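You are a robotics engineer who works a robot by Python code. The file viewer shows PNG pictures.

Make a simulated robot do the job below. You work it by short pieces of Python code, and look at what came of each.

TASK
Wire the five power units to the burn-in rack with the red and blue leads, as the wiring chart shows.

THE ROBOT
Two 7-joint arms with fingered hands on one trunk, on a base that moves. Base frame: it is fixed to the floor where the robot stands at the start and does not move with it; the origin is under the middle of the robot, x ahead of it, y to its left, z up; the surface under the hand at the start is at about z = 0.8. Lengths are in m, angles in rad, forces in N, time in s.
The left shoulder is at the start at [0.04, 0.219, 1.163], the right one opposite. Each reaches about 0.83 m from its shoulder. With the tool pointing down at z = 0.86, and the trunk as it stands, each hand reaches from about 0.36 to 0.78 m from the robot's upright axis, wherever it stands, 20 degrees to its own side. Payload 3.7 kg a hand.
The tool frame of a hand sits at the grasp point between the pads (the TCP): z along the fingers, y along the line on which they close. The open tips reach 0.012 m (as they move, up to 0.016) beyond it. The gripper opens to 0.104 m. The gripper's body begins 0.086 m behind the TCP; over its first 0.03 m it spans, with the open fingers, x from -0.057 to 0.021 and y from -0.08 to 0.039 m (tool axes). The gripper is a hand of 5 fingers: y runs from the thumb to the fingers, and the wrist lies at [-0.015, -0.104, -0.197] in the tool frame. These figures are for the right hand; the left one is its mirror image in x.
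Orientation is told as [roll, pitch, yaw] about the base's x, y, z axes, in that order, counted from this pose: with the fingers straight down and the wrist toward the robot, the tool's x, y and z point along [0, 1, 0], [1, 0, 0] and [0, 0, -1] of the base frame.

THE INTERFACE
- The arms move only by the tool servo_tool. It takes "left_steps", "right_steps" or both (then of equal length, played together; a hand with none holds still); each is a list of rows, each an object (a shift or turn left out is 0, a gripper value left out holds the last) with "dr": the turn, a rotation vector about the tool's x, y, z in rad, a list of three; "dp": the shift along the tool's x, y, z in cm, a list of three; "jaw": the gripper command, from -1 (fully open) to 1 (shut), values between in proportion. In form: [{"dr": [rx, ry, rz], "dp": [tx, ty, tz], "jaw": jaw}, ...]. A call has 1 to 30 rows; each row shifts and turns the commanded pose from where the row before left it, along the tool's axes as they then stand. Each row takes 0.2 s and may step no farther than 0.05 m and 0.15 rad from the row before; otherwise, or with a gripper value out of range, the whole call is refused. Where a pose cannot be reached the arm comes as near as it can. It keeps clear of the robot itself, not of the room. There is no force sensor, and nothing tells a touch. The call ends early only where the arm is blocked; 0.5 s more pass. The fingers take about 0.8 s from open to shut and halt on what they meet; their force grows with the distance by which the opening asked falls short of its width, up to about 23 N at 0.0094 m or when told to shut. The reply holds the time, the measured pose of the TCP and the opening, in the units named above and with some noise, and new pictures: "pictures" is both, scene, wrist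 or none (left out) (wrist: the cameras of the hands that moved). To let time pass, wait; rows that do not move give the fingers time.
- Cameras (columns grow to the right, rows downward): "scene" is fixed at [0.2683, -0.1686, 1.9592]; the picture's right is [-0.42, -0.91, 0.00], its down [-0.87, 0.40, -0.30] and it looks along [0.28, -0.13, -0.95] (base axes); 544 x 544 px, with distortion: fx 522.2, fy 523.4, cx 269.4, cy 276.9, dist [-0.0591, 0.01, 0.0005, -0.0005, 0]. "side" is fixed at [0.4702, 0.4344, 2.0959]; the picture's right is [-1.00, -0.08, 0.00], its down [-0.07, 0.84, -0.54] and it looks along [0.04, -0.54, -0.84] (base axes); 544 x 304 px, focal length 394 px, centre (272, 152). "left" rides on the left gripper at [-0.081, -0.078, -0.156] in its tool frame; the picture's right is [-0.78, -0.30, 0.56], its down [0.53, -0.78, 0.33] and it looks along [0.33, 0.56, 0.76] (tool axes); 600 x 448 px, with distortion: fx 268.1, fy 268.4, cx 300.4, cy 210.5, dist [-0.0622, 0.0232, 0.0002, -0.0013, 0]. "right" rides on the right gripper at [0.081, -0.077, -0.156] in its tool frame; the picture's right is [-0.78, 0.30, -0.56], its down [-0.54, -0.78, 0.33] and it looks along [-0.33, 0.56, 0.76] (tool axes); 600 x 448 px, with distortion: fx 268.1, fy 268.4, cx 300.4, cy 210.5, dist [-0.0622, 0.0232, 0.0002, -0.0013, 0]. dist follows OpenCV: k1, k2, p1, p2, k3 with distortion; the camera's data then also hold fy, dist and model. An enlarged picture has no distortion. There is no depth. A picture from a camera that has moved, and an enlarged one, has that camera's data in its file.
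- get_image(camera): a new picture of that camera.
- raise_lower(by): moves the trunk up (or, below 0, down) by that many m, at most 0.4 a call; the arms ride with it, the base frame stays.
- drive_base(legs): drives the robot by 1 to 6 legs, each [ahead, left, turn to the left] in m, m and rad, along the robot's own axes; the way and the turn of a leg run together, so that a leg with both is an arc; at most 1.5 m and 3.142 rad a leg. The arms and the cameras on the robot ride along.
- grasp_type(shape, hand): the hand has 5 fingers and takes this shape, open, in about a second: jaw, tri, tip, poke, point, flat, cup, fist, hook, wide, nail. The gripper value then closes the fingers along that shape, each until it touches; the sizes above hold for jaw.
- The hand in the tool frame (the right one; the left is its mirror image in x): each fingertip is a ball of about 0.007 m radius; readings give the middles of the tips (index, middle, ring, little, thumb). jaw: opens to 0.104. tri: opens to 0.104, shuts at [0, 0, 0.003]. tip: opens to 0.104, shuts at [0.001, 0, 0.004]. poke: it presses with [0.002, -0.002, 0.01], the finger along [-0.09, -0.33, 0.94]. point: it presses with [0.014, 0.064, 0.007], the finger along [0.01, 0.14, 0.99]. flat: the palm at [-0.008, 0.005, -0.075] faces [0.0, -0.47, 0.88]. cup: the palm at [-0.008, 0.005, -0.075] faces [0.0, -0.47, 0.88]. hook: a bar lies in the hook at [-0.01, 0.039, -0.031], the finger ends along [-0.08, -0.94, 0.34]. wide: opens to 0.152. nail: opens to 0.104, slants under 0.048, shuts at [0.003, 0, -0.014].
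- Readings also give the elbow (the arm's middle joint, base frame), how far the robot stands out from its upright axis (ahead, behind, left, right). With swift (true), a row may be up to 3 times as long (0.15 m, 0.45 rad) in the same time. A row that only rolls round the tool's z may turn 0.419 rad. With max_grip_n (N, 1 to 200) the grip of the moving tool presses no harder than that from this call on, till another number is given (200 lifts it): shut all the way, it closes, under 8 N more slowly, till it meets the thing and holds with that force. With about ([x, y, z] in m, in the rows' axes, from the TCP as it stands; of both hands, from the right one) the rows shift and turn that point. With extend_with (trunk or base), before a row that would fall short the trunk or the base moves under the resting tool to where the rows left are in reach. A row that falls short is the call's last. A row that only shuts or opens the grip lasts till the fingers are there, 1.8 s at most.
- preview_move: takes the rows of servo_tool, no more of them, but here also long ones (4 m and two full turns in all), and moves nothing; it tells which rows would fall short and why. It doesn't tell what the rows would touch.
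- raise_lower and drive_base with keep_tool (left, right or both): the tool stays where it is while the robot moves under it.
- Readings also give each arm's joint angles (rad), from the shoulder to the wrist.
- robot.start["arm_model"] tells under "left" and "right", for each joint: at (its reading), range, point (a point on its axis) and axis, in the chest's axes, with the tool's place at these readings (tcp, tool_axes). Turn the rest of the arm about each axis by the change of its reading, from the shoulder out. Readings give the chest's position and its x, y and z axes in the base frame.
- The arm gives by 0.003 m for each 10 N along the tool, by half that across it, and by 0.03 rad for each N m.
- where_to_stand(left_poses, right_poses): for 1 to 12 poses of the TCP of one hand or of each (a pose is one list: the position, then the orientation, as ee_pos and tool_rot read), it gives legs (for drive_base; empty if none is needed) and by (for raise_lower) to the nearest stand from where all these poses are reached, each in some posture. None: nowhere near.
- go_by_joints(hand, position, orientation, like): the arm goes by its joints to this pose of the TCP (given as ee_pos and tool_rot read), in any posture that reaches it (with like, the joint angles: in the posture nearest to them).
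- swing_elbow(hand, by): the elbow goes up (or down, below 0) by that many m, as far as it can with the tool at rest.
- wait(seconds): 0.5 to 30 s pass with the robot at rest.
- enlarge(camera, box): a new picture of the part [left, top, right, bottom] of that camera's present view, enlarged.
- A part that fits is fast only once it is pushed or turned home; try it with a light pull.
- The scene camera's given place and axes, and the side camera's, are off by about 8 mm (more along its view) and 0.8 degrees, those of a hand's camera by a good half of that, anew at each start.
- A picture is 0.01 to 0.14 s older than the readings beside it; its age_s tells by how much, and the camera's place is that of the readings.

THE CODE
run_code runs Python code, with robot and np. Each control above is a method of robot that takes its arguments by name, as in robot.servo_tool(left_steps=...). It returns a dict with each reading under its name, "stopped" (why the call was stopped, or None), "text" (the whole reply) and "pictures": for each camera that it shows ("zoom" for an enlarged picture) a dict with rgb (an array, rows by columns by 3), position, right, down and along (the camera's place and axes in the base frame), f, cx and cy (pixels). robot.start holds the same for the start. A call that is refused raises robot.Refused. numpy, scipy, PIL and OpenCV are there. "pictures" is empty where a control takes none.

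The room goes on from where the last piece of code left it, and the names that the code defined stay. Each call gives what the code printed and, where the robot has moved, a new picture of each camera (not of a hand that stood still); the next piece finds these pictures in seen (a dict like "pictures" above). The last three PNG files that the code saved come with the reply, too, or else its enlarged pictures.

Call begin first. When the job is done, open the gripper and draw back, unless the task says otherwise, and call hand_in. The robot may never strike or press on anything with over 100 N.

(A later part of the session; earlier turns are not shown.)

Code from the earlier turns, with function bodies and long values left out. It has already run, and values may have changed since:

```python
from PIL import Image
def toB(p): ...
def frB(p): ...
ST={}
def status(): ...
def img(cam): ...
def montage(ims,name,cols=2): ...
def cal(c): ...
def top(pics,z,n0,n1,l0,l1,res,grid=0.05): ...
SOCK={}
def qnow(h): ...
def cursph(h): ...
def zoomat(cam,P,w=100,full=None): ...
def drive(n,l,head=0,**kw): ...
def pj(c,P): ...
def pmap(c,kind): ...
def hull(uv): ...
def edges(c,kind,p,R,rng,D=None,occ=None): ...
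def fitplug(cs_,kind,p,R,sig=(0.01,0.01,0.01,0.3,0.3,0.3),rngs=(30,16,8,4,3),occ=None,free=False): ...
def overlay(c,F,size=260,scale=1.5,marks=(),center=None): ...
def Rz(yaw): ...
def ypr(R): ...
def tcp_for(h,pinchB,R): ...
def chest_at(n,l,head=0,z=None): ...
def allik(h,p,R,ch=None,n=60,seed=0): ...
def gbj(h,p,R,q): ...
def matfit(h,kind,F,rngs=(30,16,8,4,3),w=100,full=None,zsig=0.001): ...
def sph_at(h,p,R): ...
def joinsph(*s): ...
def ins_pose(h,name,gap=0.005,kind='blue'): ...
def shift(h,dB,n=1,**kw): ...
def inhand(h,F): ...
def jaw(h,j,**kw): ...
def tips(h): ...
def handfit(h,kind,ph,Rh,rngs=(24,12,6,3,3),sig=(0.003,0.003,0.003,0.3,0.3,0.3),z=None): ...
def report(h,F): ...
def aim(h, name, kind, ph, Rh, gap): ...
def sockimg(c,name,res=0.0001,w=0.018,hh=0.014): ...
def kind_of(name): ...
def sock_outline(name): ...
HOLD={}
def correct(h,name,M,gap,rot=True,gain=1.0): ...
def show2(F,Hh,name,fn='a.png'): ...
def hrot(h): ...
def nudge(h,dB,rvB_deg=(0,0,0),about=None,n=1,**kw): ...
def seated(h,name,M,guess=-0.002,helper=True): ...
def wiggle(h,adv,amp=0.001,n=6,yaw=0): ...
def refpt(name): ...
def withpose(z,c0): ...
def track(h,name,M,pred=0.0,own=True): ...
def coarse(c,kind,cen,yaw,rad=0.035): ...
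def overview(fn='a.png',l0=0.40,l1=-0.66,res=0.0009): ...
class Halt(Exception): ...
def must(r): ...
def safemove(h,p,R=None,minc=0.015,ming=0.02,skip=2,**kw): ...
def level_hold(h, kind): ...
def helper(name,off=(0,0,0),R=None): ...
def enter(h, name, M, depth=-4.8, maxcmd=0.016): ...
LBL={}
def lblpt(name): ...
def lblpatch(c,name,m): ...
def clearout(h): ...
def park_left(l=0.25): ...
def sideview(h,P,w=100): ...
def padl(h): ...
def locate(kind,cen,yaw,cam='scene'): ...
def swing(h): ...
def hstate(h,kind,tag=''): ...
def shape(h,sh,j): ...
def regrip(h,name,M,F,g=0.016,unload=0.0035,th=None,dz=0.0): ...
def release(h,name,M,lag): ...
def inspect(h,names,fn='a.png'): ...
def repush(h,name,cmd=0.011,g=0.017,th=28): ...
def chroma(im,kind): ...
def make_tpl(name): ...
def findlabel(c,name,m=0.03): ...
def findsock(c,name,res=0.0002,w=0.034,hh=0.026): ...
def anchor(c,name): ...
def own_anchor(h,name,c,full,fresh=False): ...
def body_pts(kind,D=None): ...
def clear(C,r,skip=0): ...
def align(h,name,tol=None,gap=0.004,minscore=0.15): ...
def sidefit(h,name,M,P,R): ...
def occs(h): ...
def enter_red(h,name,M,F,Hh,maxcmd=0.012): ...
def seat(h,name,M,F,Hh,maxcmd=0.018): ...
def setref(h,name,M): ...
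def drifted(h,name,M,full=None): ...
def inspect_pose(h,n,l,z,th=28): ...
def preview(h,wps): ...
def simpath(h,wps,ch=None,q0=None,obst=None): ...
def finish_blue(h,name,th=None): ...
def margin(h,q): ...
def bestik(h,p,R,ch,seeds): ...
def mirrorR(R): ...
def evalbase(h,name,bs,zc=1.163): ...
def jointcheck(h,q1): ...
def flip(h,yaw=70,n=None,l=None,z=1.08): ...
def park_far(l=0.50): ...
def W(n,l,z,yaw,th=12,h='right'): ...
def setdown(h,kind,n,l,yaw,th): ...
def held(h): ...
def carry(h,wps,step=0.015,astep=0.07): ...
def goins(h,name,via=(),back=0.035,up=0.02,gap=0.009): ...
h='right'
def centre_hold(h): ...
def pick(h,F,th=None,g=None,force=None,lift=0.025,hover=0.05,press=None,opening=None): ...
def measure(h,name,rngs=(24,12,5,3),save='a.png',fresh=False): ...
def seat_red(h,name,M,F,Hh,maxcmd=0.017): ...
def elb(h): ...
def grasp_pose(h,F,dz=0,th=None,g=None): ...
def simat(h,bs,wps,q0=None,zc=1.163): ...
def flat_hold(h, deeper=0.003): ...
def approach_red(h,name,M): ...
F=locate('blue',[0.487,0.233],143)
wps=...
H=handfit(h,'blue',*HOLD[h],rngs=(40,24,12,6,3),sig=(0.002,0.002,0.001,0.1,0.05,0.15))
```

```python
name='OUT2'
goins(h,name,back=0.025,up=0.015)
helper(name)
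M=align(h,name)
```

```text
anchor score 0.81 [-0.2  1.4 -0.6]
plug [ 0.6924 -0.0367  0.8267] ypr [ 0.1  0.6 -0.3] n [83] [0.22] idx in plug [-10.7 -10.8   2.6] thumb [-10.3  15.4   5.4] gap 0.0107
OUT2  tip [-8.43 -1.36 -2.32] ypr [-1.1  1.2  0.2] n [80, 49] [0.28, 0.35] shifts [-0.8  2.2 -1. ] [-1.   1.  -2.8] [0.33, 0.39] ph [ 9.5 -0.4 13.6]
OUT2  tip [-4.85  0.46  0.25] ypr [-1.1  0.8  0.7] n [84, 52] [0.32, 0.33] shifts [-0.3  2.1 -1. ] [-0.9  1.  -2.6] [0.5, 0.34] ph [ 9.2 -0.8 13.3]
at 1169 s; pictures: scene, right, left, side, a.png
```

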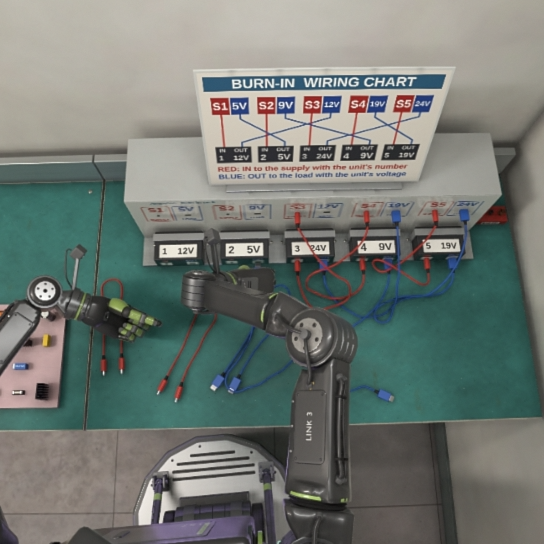

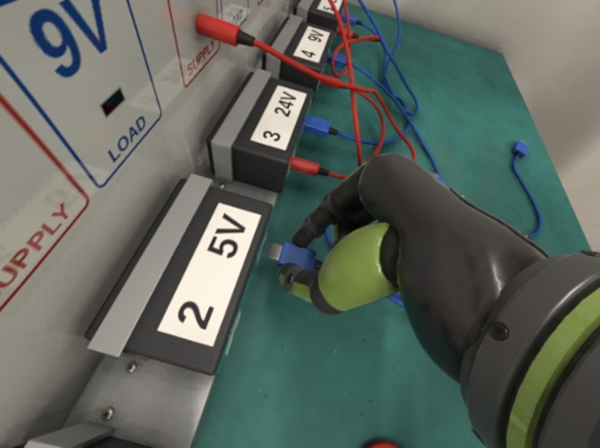

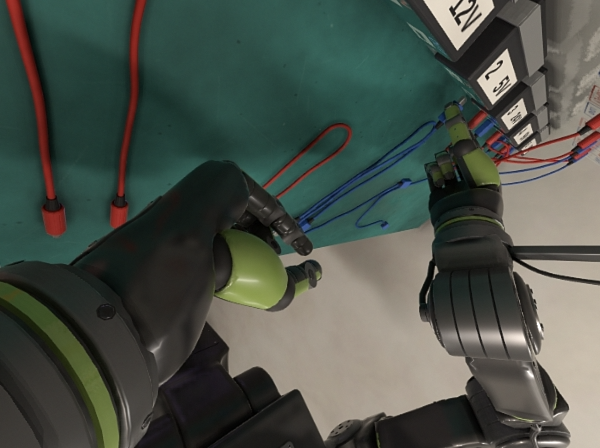

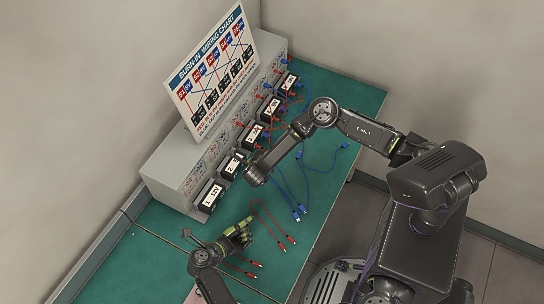

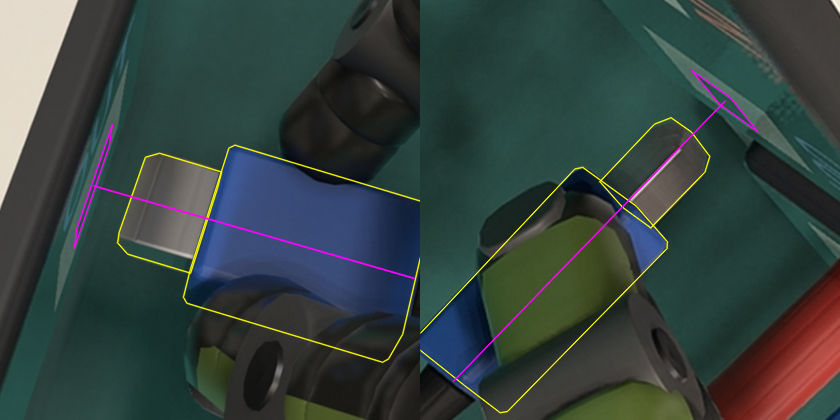

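```python
F,Hh=enter(h,name,M)
F,Hh=regrip(h,name,M,F,g=0.017,th=28,dz=0.002+toB(M['d0'])[2]); print(tips(h)); F,Hh,lag=seat(h,name,M,F,Hh); print(tips(h))
if F['sh'][0]<-1.2: raise Halt('not seated')
release(h,name,M,lag); F,_=track(h,name,M,own=False); clearout(h); inspect(h,[name,'IN3'])
```

```text
sh [-8.9  0.7  0.9] pitch 1.3 [51] drift [-0.1  0.   0.1] | own yaw -1.3 pad-sh [-12.5  -0.5   4.8] [99] | tcp [688.9 -36.4 836.6] gap 0.0136
  sh [-7.9  0.7  0.9] pitch 1.7 [52] drift [-0.2  0.1  0.1] | own yaw -1.1 pad-sh [-10.3  -2.1   4.9] [92] | tcp [690.7 -37.5 838.4] gap 0.0136
  sh [-6.5  0.8  0.6] pitch 0.1 [49] drift [-0.6  0.3  0.3] | own yaw 0.2 pad-sh [-9.8 -0.3  4.5] [72] | tcp [693.4 -36.  837.9] gap 0.0119
  sh [-5.6  0.9  0.8] pitch 1.2 [46] drift [-1.   0.4  0.6] | own yaw 0.1 pad-sh [-9.3 -1.   4.3] [76] | tcp [694.8 -35.6 837.8] gap 0.0118
  sh [-4.6  1.   1. ] pitch 2.2 [46] drift [-1.3  0.7  0.6] | own yaw 1.5 pad-sh [-9.1 -1.7  4.3] [82] | tcp [696.4 -35.7 837.2] gap 0.0119
  sh [-4.2  1.   0.5] pitch -1.4 [69] drift [-0.7  0.4  0.2] | own yaw -2.3 pad-sh [-17.   -2.3  -0.1] [196] | tcp [688.  -36.8 832.1] gap 0.0269
  sh [-4.3  0.9  0.7] pitch -0.3 [65] drift [-0.5  0.3  0.1] | own yaw -2.6 pad-sh [-17.    1.   -1.1] [112] | tcp [688.6 -34.8 830. ] gap 0.0104
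gap 0.0104 idx [0.0008 0.0112 0.0049] th [ 0.0002 -0.0148  0.0024]
  sh [-4.3  0.9  0.7] pitch -1.0 [57] drift [-1.1  0.5  0.5] | own yaw -0.7 pad-sh [-14.1   1.2  -1.5] [117] | tcp [690.2 -35.1 832.1] gap 0.0104
  sh [-4.3  0.9  0.5] pitch -2.1 [71] drift [-1.1  0.5  0.5] | own yaw 1.4 pad-sh [-16.   -1.8  -1.4] [136] | tcp [689.3 -36.8 830.4] gap 0.0104
  sh [-4.2  0.9  0.3] pitch -3.1 [67] drift [-1.1  0.5  0.5] | own yaw 0.3 pad-sh [-14.6  -2.7  -1.8] [151] | tcp [691.5 -37.4 829.1] gap 0.0104
  sh [-1.1  0.9  0.4] pitch -4.4 [64] drift [-0.7  0.3  0.3] | own yaw -0.9 pad-sh [-16.8  -1.3  -1.7] [134] | tcp [692.5 -36.2 830.5] gap 0.0104
  sh [-0.3  0.9  0.5] pitch -2.2 [63] drift [-1.4  0.5  0.8] | own yaw -0.1 pad-sh [-15.6  -0.4  -2.1] [109] | tcp [694.7 -35.2 830.1] gap 0.0104
cmd 0.012 lag 8.0
gap 0.0104 idx [0.0005 0.012  0.0047] th [-0.0028 -0.0137  0.0017]
  sh [1.  0.9 0.7] pitch -2.3 [54] drift [-0.6  0.4  0.1]  | tcp [692.3 -33.6 833.9] gap 0.0329
camera at [0.6462 0.0462 1.1   ]
at 1185 s; pictures: scene, right, side, b.png, a.png
```

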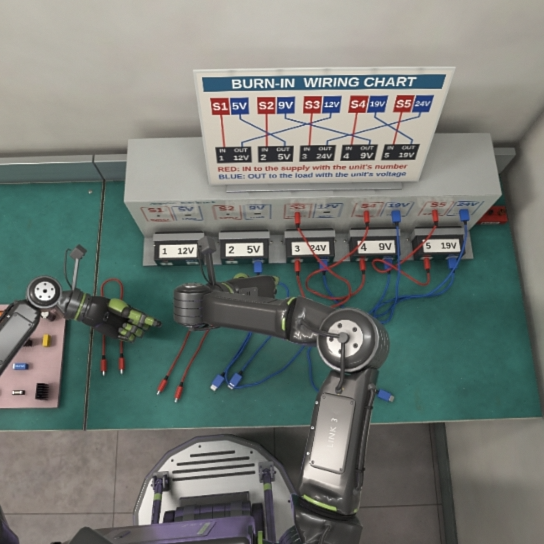

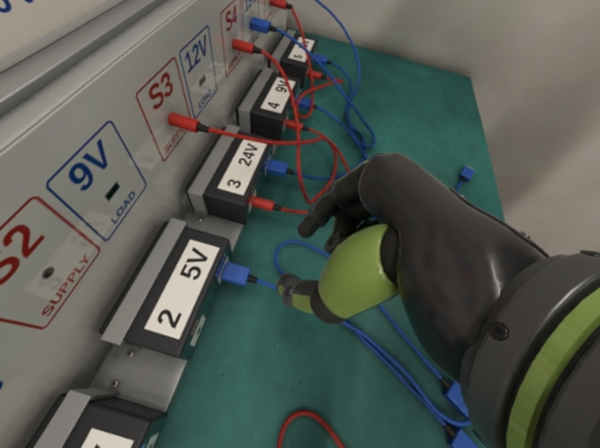

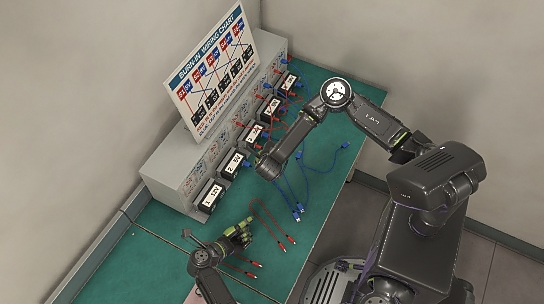

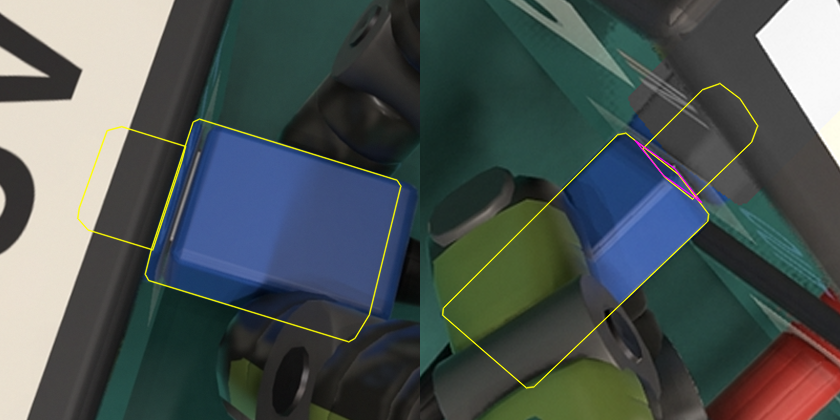

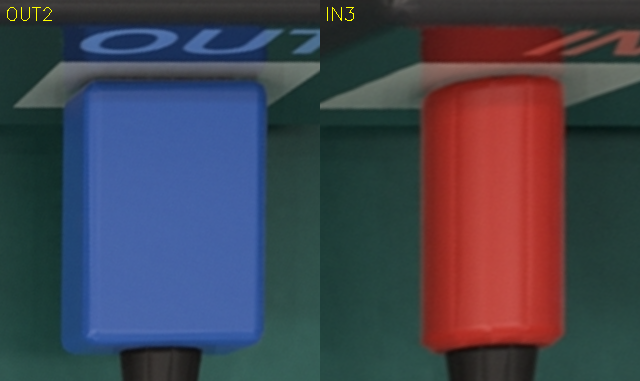

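```python
inspect_pose(h,0.698,0.03,1.09)
full=img(h); ims=[]
for nm in['OUT2','OUT3']:
    s=SOCK[nm]; z=zoomat(h,frB(s-[0.008,0,0]),full=full); ims.append(top([z],s[2],s[0]-0.03,s[0]+0.006,s[1]+0.014,s[1]-0.014,0.00005,0))
montage(ims,'a.png',2); print(toB(cal(full)['position']))
```

```text
[0.6977 0.0337 1.0908]
at 1186 s; pictures: scene, right, side, a.png
```

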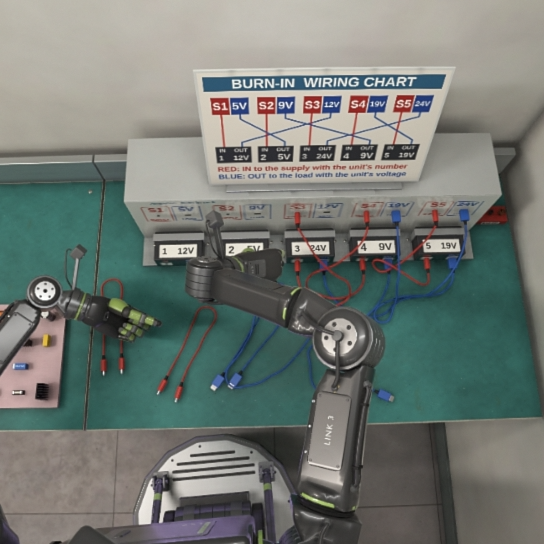

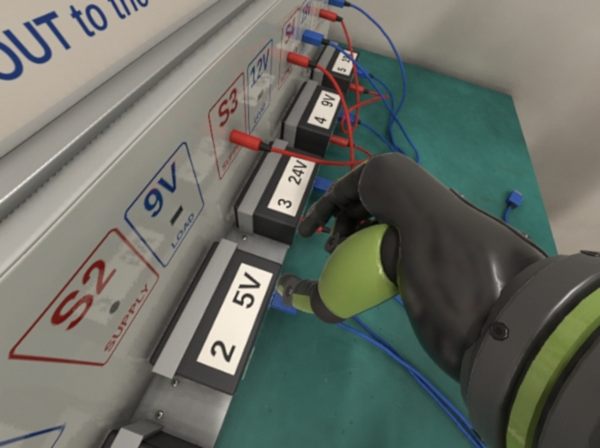

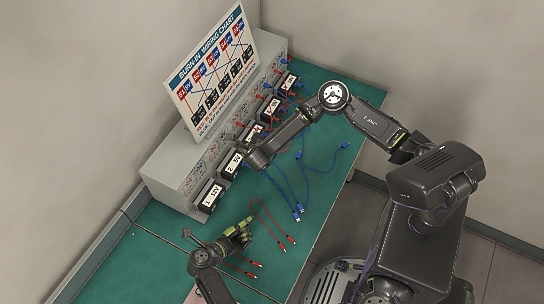

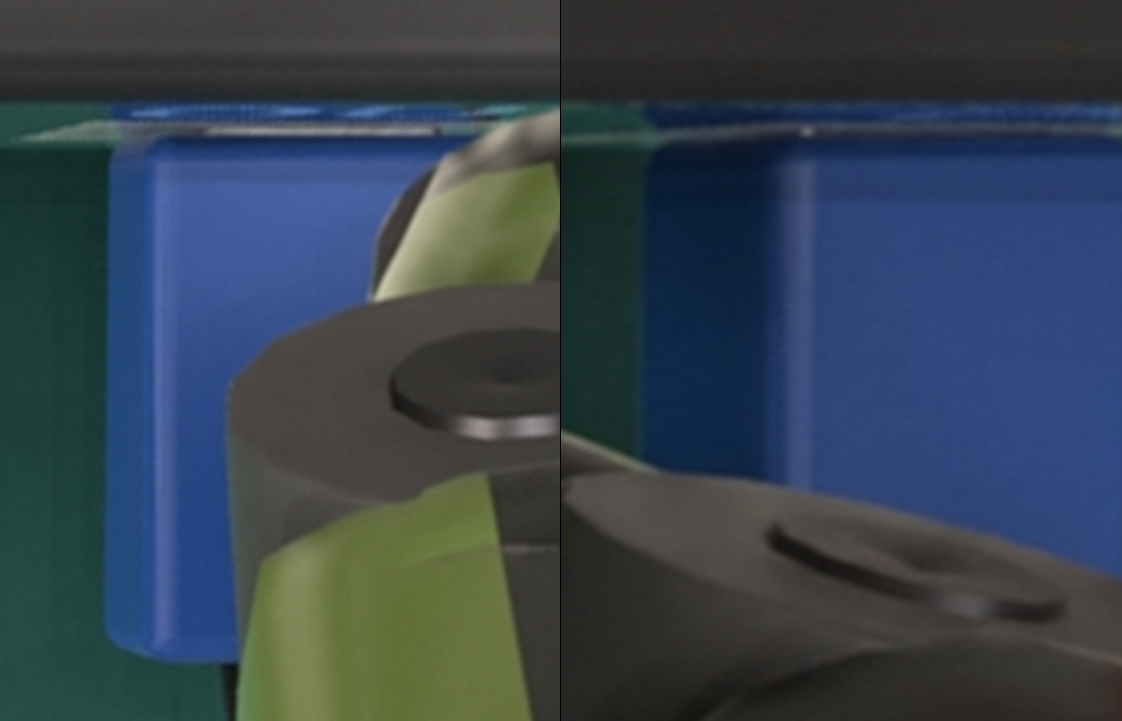

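```python
repush(h,'OUT2',cmd=0.0105)
inspect_pose(h,0.698,0.01,1.09)
full=img(h); s=SOCK['OUT2']; z=zoomat(h,frB(s-[0.008,0,0]),full=full)
montage([ims[0],top([z],s[2],s[0]-0.03,s[0]+0.006,s[1]+0.014,s[1]-0.014,0.00005,0)],'a.png',2); print(toB(cal(full)['position']))
```

```text
pad-sh [-17.1  -1.8  -1.2] [205]
[0.0032 0.0038 0.0019] gap 0.0126 idx [-0.0001  0.0141  0.0037] th [-0.0028 -0.012   0.0021]
[0.6998 0.0109 1.0914]
at 1198 s; pictures: scene, right, side, a.png
```

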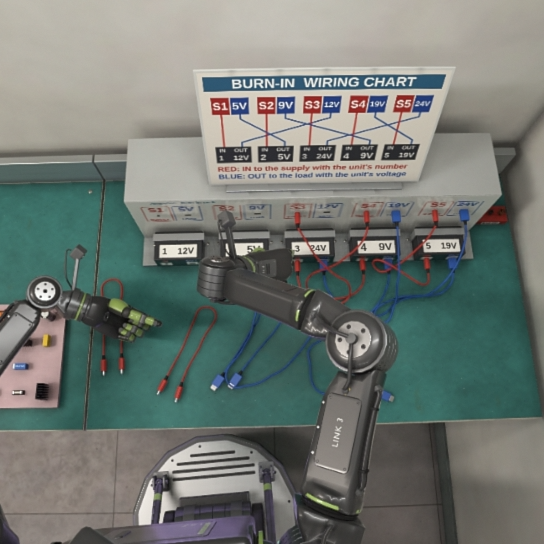

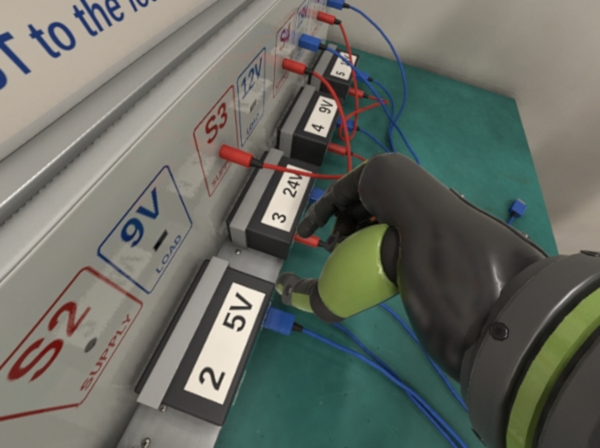

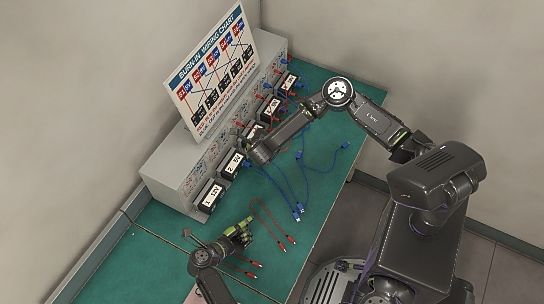

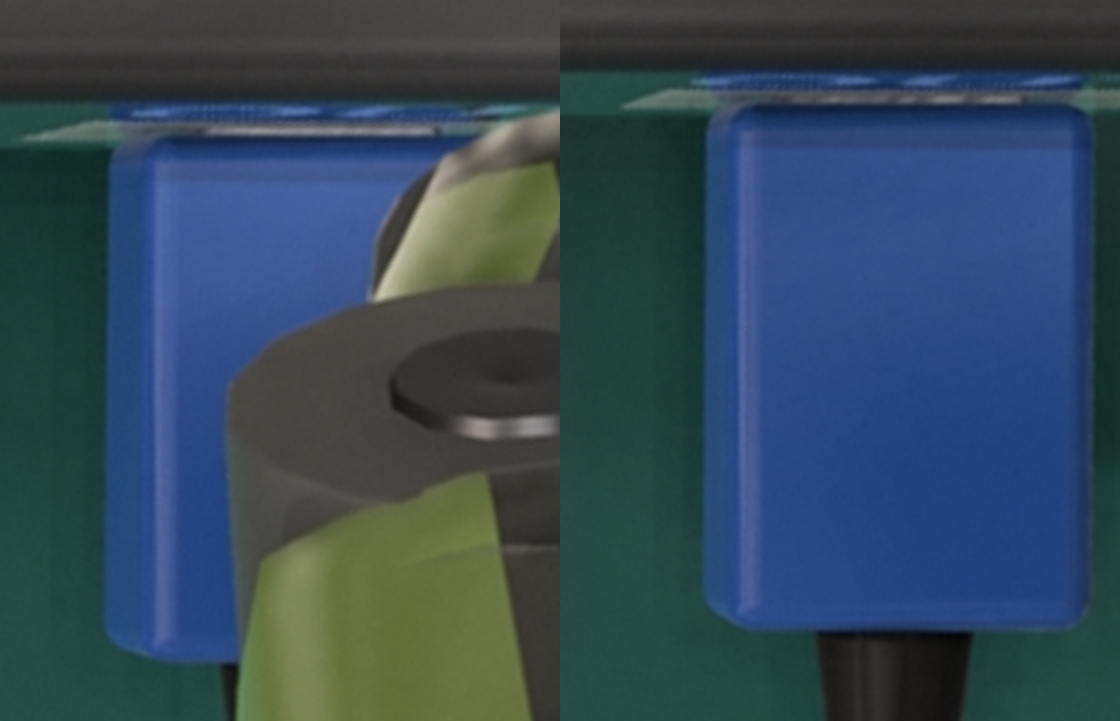

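```python
must(nudge('left',[-0.02,0.05,0.10],n=4)); park_far(0.58)
safemove(h,*W(0.58,-0.33,1.03,0,20),skip=0)
overview(l0=0.38,l1=-0.36,res=0.0007)
```

```text
at 1205 s; pictures: scene, right, left, side, a.png
```

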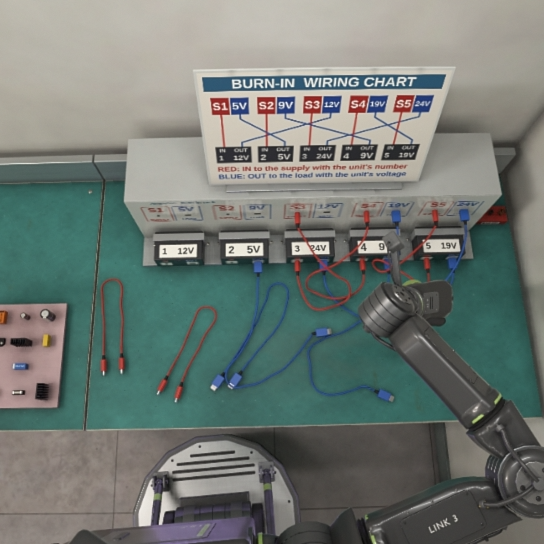

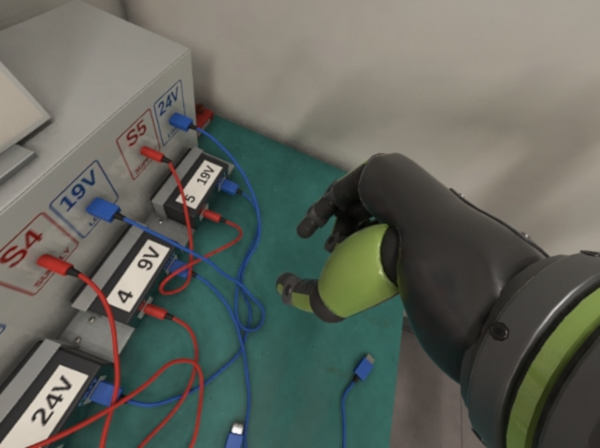

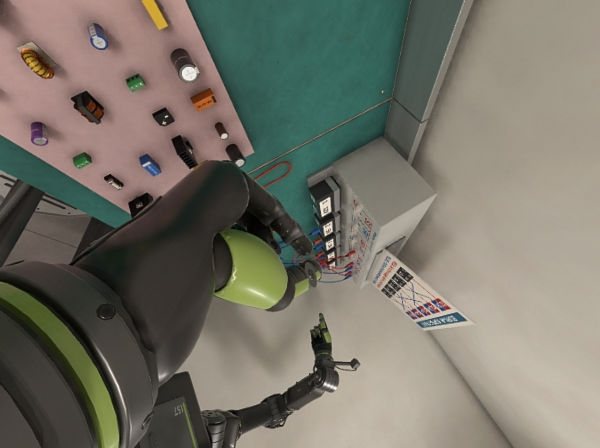

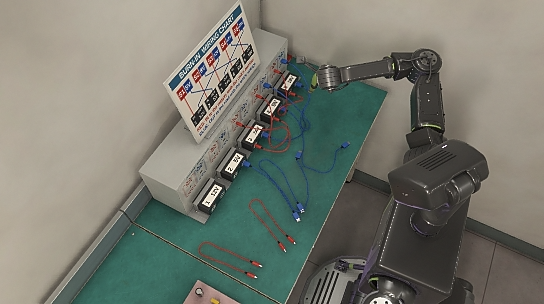

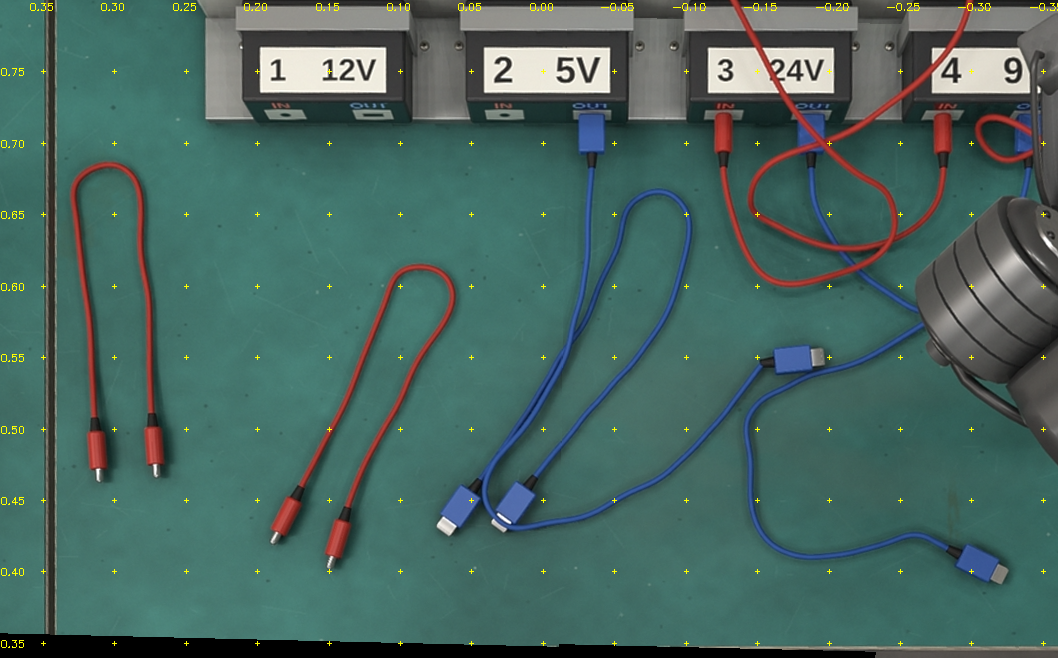

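```python
qA=[1.7,0.3,-2.1,1.7,-1.9,1.6,0]
for bs in[(0.04,0.2,0),(0.03,0.25,5),(0.06,0.16,5)]:
    print(bs,'leg',round(np.hypot(0.39-bs[0],0.326-bs[1]),3),evalbase(h,'IN2',bs),evalbase(h,'S2',bs))
    simat(h,bs,[W(0.437,0.18,0.806,-25,12),W(0.47,0.22,0.83,-90,12),W(0.56,0.21,0.83,-150,12),W(0.63,0.17,0.81,-185,12)],qA)
    simat(h,bs,[W(0.423,0.143,0.806,-10,12),W(0.42,0.13,0.83,60,12),W(0.45,0.13,0.81,120,12)],qA)
```

```text
(0.04, 0.2, 0) leg 0.372 (0.31, 0.49) (-1, 0.41)
    [0.44 0.18 0.81] (0.0261, 'table') err 0.0 margin 0.16 [ 1.43 -0.09 -1.96  1.37 -1.57  1.85  0.43] elb [0.39 0.03 1.11]
    [0.47 0.22 0.83] (0.0283, 'table') err 0.0 margin 0.12 [ 1.35 -0.22 -1.73  0.64 -1.23  1.89  0.97] elb [0.38 0.07 1.09]
    [0.56 0.21 0.83] (0.0501, 'table') err 0.0715 margin 0.09 [ 1.33 -0.16 -1.58  0.22 -1.03  1.63  1.46] elb [0.37 0.1  1.09]
    [0.63 0.17 0.81] (0.0084, 'units') err 0.1121 margin 0.09 [ 1.3  -0.02 -1.56  0.21 -0.94  1.33  1.78] elb [0.38 0.05 1.08]
    [0.42 0.14 0.81] (0.0261, 'table') err 0.0 margin 0.22 [ 1.49  0.02 -2.03  1.67 -1.69  1.79  0.36] elb [ 0.4  -0.01  1.13]
    [0.42 0.13 0.83] (0.0281, 'table') err 0.0 margin 0.13 [ 1.77  0.22 -2.34  2.24 -2.39  1.41 -0.28] elb [ 0.39 -0.07  1.21]
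    [0.45 0.13 0.81] (0.0301, 'table') err 0.0001 margin 0.05 [ 1.78  0.58 -2.44  2.06 -2.81  0.49 -1.27] elb [ 0.35 -0.18  1.21]
(0.03, 0.25, 5) leg 0.368 (0.41, 0.37) (-1, 0.24)
    [0.44 0.18 0.81] (0.0261, 'table') err 0.0 margin 0.21 [ 1.47  0.15 -1.99  1.57 -1.58  1.8   0.48] elb [0.4  0.03 1.13]
    [0.47 0.22 0.83] (0.0283, 'table') err 0.0 margin 0.19 [ 1.39  0.09 -1.77  0.97 -1.16  1.81  1.04] elb [0.4  0.05 1.1 ]
    [0.56 0.21 0.83] (0.0501, 'table') err 0.0 margin 0.25 [ 1.35  0.15 -1.63  0.53 -0.97  1.58  1.51] elb [0.4  0.04 1.09]
    [0.63 0.17 0.81] (0.0084, 'units') err 0.0 margin 0.11 [ 1.3   0.17 -1.57  0.26 -0.91  1.37  1.74] elb [0.4  0.03 1.08]
    [0.42 0.14 0.81] (0.0261, 'table') err 0.0 margin 0.26 [ 1.53  0.26 -2.09  1.84 -1.73  1.75  0.39] elb [0.4  0.   1.14]
    [0.42 0.13 0.83] (0.0281, 'table') err 0.0 margin 0.08 [ 1.81  0.47 -2.47  2.36 -2.53  1.38 -0.28] elb [ 0.38 -0.07  1.22]
    [0.45 0.13 0.81] (0.0301, 'table') err 0.0003 margin 0.11 [ 1.78  0.9  -2.45  2.1  -2.72  0.43 -1.55] elb [ 0.32 -0.18  1.19]
(0.06, 0.16, 5) leg 0.369 (0.42, 0.48) (-1, 0.4)
    [0.44 0.18 0.81] (0.0261, 'table') err 0.0 margin 0.15 [ 1.42 -0.11 -1.94  1.38 -1.52  1.86  0.55] elb [0.42 0.03 1.11]
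    [0.47 0.22 0.83] (0.0283, 'table') err 0.0 margin 0.18 [ 1.35 -0.15 -1.71  0.78 -1.18  1.83  1.12] elb [0.41 0.04 1.09]
    [0.56 0.21 0.83] (0.0501, 'table') err 0.0 margin 0.28 [ 1.32  0.03 -1.56  0.6  -1.04  1.49  1.69] elb [ 0.43 -0.01  1.09]
    [0.63 0.17 0.81] (0.0084, 'units') err 0.0 margin 0.3 [ 1.28  0.2  -1.54  0.64 -1.03  1.16  2.04] elb [ 0.42 -0.07  1.08]
    [0.42 0.14 0.81] (0.0261, 'table') err 0.0 margin 0.19 [ 1.46  0.   -2.    1.67 -1.64  1.82  0.48] elb [ 0.43 -0.01  1.12]
    [0.42 0.13 0.83] (0.0281, 'table') err 0.0 margin 0.12 [ 1.73  0.15 -2.29  2.27 -2.31  1.52 -0.15] elb [ 0.43 -0.06  1.2 ]
    [0.45 0.13 0.81] (0.0301, 'table') err 0.0052 margin 0.06 [ 1.68  0.63 -2.34  2.16 -2.8   0.69 -1.27] elb [ 0.4  -0.2   1.18]
at 1205 s; pictures: none, as the robot has not moved
```

```python
safemove(h,*W(0.58,-0.15,1.0,-10,15),skip=0); jaw(h,0.66)
drive(0.06,0.16,5); status()
F=locate('red',[0.437,0.18],155)
REV=180
try:
    safemove(h,*grasp_pose(h,F,0.08,12),skip=0)
    print(preview(h,[grasp_pose(h,F,0,12),W(0.47,0.215,0.825,-90,12),W(0.54,0.21,0.825,-145,12),W(0.60,0.18,0.81,-185,12)]))
    H=pick(h,F,th=12,force=4,opening=0.66,lift=0.016); print(tips(h))
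finally: REV=0
```

```text
left B [0.5676 0.6396 1.0793] z [ 0.42 -0.89  0.18] x [-0.89 -0.44 -0.12] gap 0.0075 tip elb [0.19  0.678 1.127] q [ 1.24  1.17 -1.05  0.87  2.43 -1.52  1.55]
right B [ 0.5577 -0.0922  1.0022] z [ 0.25 -0.05 -0.97] x [ 0.95 -0.15  0.26] gap 0.0174 tip elb [ 0.366 -0.224  1.267] q [ 2.02  0.7  -2.07  1.86 -1.69  1.87 -0.21]
base B [0.0574 0.1644] head 4.7 chest z 1.163 t 1209.6
located [0.4275 0.1856 0.8058] [152.9  -0.1  -0. ] [58] [0.36]
every row is in reach
mat fit [0.4282 0.1849 0.8064] [152.7   0.1  -0. ] [108] [0.2]
mat fit [0.4288 0.1842 0.8072] [152.8   0.2   0. ] [112] [0.3]
pad-shoulder in plug axes [-13.4   0.1   0.3] pad z 0.8083
plug [0.4292 0.1852 0.8209] ypr [154.8  -0.5  -0.1] n [59] [0.26] idx in plug [-14.    9.1   2. ] thumb [-12.9 -12.4   3.1] gap 0.0042
gap 0.0042 idx [0.0014 0.0096 0.0041] th [ 0.     -0.0119  0.0027]
at 1217 s; pictures: scene, right, left, side, a.png
```

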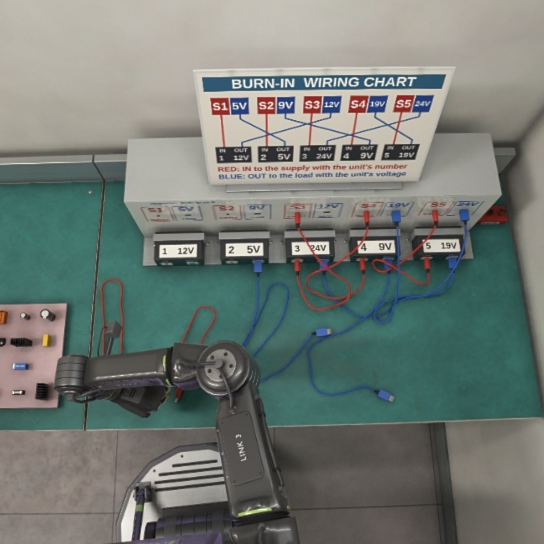

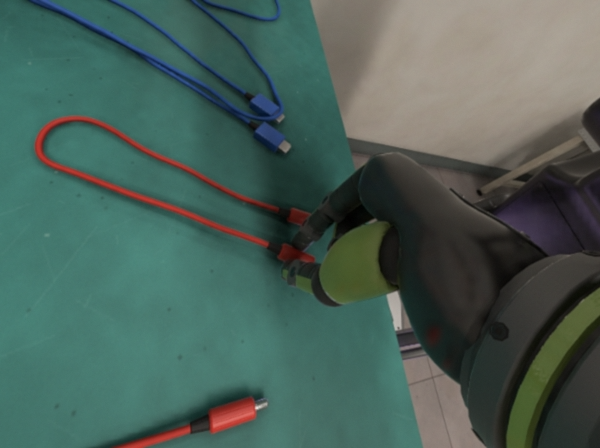

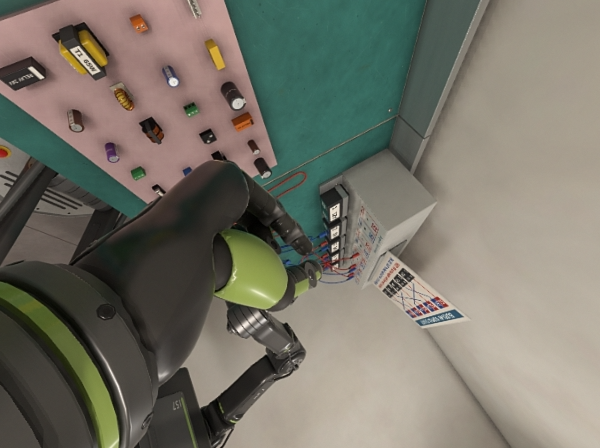

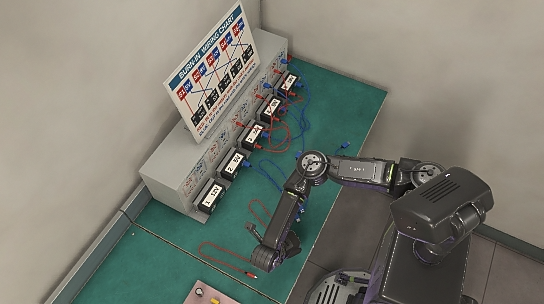

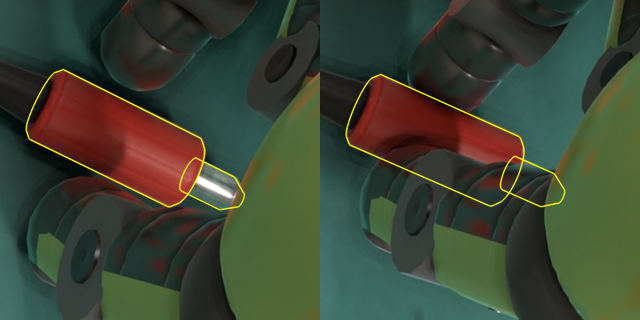

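```python
carry(h,[W(0.47,0.215,0.826,-90,12),W(0.54,0.215,0.826,-145,12)],step=0.012,astep=0.07)
setdown(h,'red',0.60,0.19,-185,12)
safemove(h,*W(0.55,0.12,0.95,-130,14),skip=0); safemove(h,*W(0.55,0.0,0.98,-50,18),skip=0); safemove(h,*W(0.56,-0.12,1.0,0,20),skip=0)
overview(l0=0.38,l1=-0.36,res=0.0007)
```

```text
at 1237 s; pictures: scene, right, side, a.png
```

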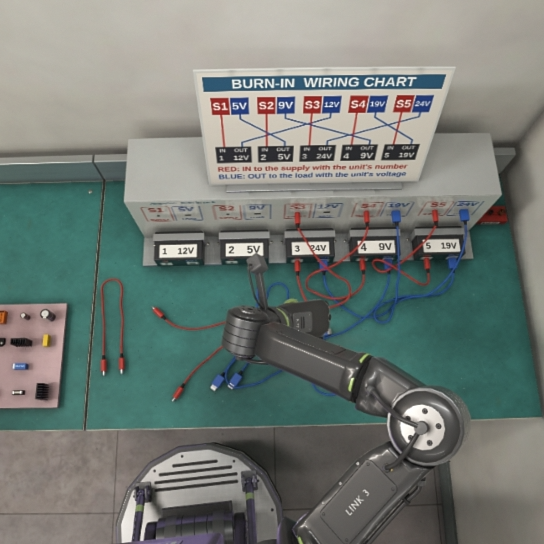

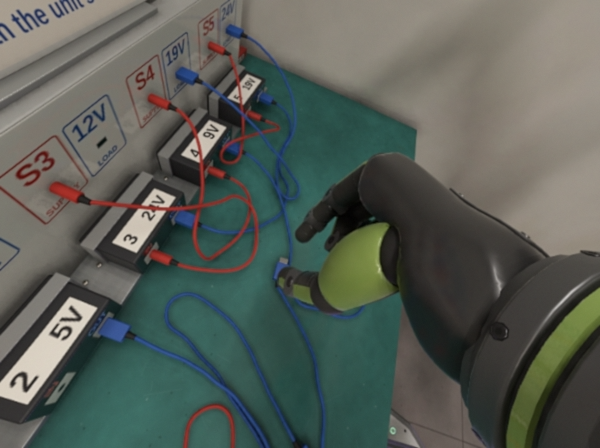

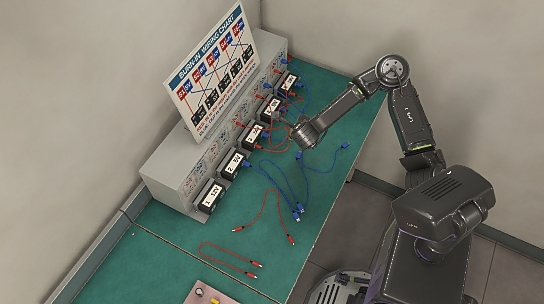

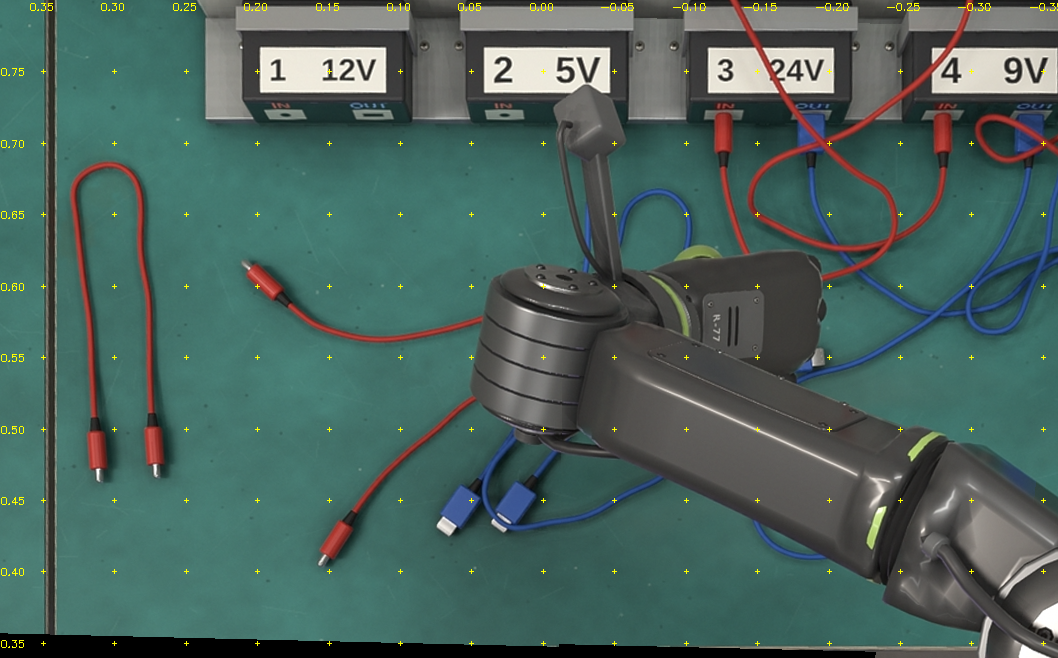

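```python
shape(h,'nail',0.62); TH=20
F=locate('red',[0.603,0.195],45)
safemove(h,*grasp_pose(h,F,0.09,20,0.0135),skip=0)
H=pick(h,F,th=20,force=5,press=0.0018,g=0.0135,opening=0.62); print(tips(h))
ft=np.array(ST['right_fingertips'])
if np.linalg.norm(ft[0]-ft[4])<0.0218: raise Halt('held high')
carry(h,[W(0.635,0.16,0.87,25,20),W(0.66,0.08,0.89,5,20),W(0.665,0.03,0.86,0,20)],step=0.015,astep=0.06)
H=handfit(h,'red',*HOLD[h],sig=(0.002,0.002,0.001,0.03,0.05,0.15)); HOLD[h]=inhand(h,H); report(h,H); flat_hold(h)
name='IN2'; goins(h,name,back=0.018,up=0.008)
```

```text
located [0.6111 0.2039 0.8058] [47.3 -0.   0. ] [51] [0.22]
mat fit [0.6111 0.2025 0.8065] [46.9 -0.3  0. ] [112] [0.31]
mat fit [0.6113 0.204  0.8059] [47.  -0.5 -0. ] [123] [0.17]
pad-shoulder in plug axes [-13.2   0.8   0.7] pad z 0.8072
plug [0.6098 0.2058 0.8305] ypr [51.2 -0.9 -0. ] n [91] [0.38] idx in plug [-13.3 -11.3   1.6] thumb [-12.   11.9   3.3] gap 0.0069
gap 0.0069 idx [ 0.0029  0.0098 -0.0136] th [ 0.003  -0.0134 -0.0154]
plug [0.677  0.0327 0.8566] ypr [ 6.  -2.4 -0.2] n [79] [0.45] idx in plug [-11.7 -10.8   3.2] thumb [-10.6  12.9   4.6] gap 0.0074
anchor score 0.25 [ 0.1  2.  -0.9]
plug [0.6945 0.0274 0.8273] ypr [-1.5 -0.8  0.3] n [75] [0.49] idx in plug [-10.7  -9.6   5.7] thumb [-10.3  14.2   7.1] gap 0.0074
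at 1255 s; pictures: scene, right, side, a.png
```

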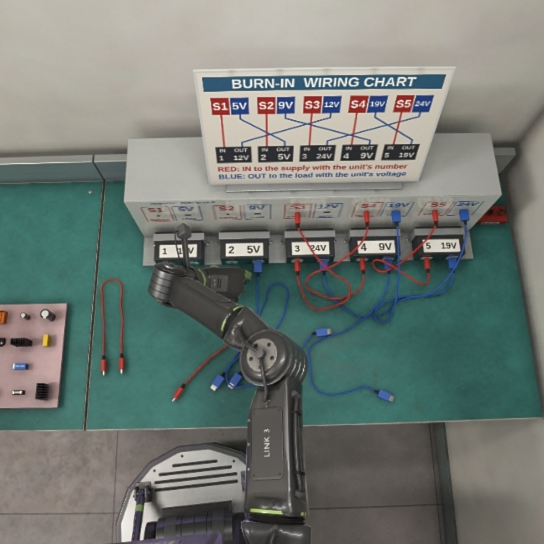

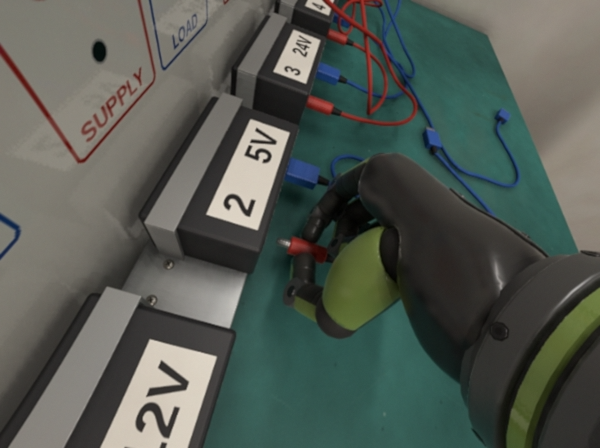

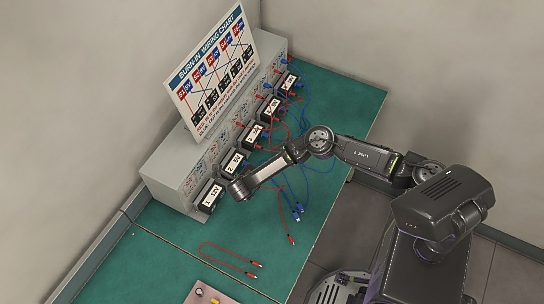

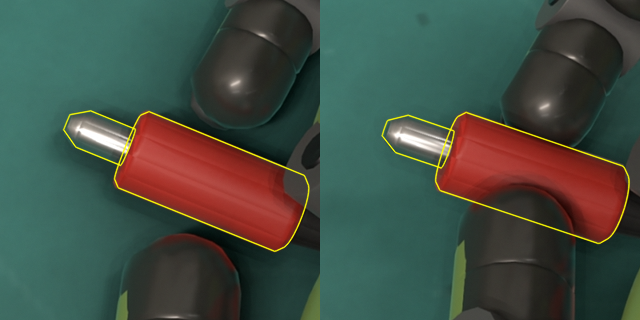

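```python
helper(name); print(clear(*cursph('left')),elb('left'))
M=align(h,name)
```

```text
(0.0485, 'foam') [0.325 0.54  1.032]
IN2 BLIND tip [-7.81  1.89  0.58] ypr [-1.3 -0.6  0.4] n [72, 12] [0.65, 1.43] shifts [-0.3  0.8 -0.4] [-0.   0.4 -1.1] [0.15, 0.33] ph [13.9 -0.7 -4.6]
IN2 BLIND tip [-5.52  0.48 -0.44] ypr [-1.1 -0.7  0.4] n [72, 3] [0.57, 1.4] shifts [-0.3  0.8 -0.4] [-0.   0.5 -1.2] [0.15, 0.29] ph [12.2 -1.2 -5.5]
Traceback (most recent call last):
  File "code185", line 2, in <module>
    M=align(h,name)
  File "code71", line 5, in align
    if min(c['score'] for c in M['cams'])<minscore or max(np.linalg.norm(c['shift']) for c in M['cams'])>0.006 or min(M['n'])<(20 if kind=='blue' else 7): raise Halt('doubtful measure')
                                                                                                                                                           ^^^^^^^^^^^^^^^^^^^^^^^^^^^^^^
Halt: doubtful measure
at 1259 s; pictures: scene, right, left, side, a.png
```

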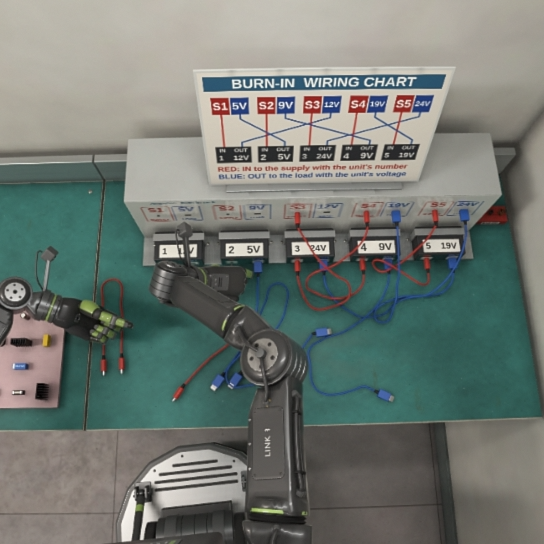

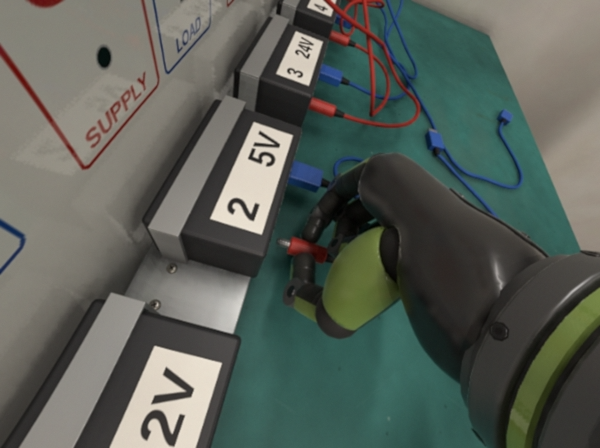

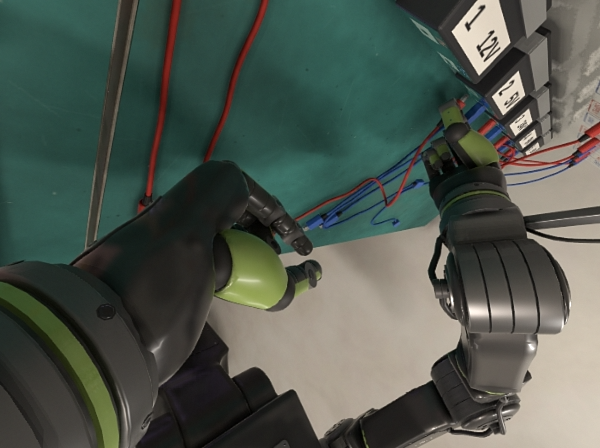

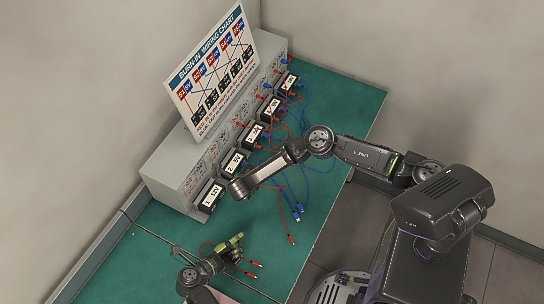

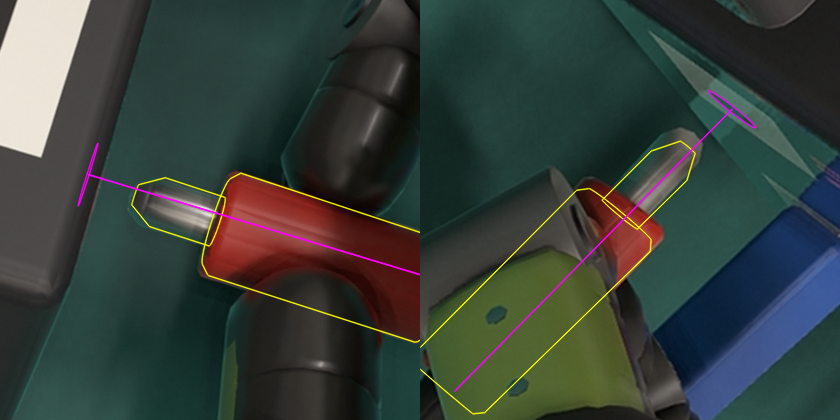

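```python
nudge(h,[-0.034,0,0.006],n=4); full=img(h); a=own_anchor(h,name,zoomat(h,frB(SOCK[name]),full=full),full,True); print('anchor score %.2f'%a['score'],(toB(a['shift'])*1000).round(1),(h,name) in LBL)
nudge(h,[0.030,0,-0.006],n=4); M=measure(h,name)
```

```text
anchor score 0.61 [ 0.9  2.3 -0.9] True
IN2  tip [-9.22  1.12 -0.91] ypr [-1.3 -0.   0.3] n [73, 17] [0.48, 0.77] shifts [ 0.2  1.2 -0.7] [ 0.   0.5 -1.1] [0.5, 0.34] ph [14.  -2.5 -5.2]
at 1261 s; pictures: scene, right, side, a.png
```

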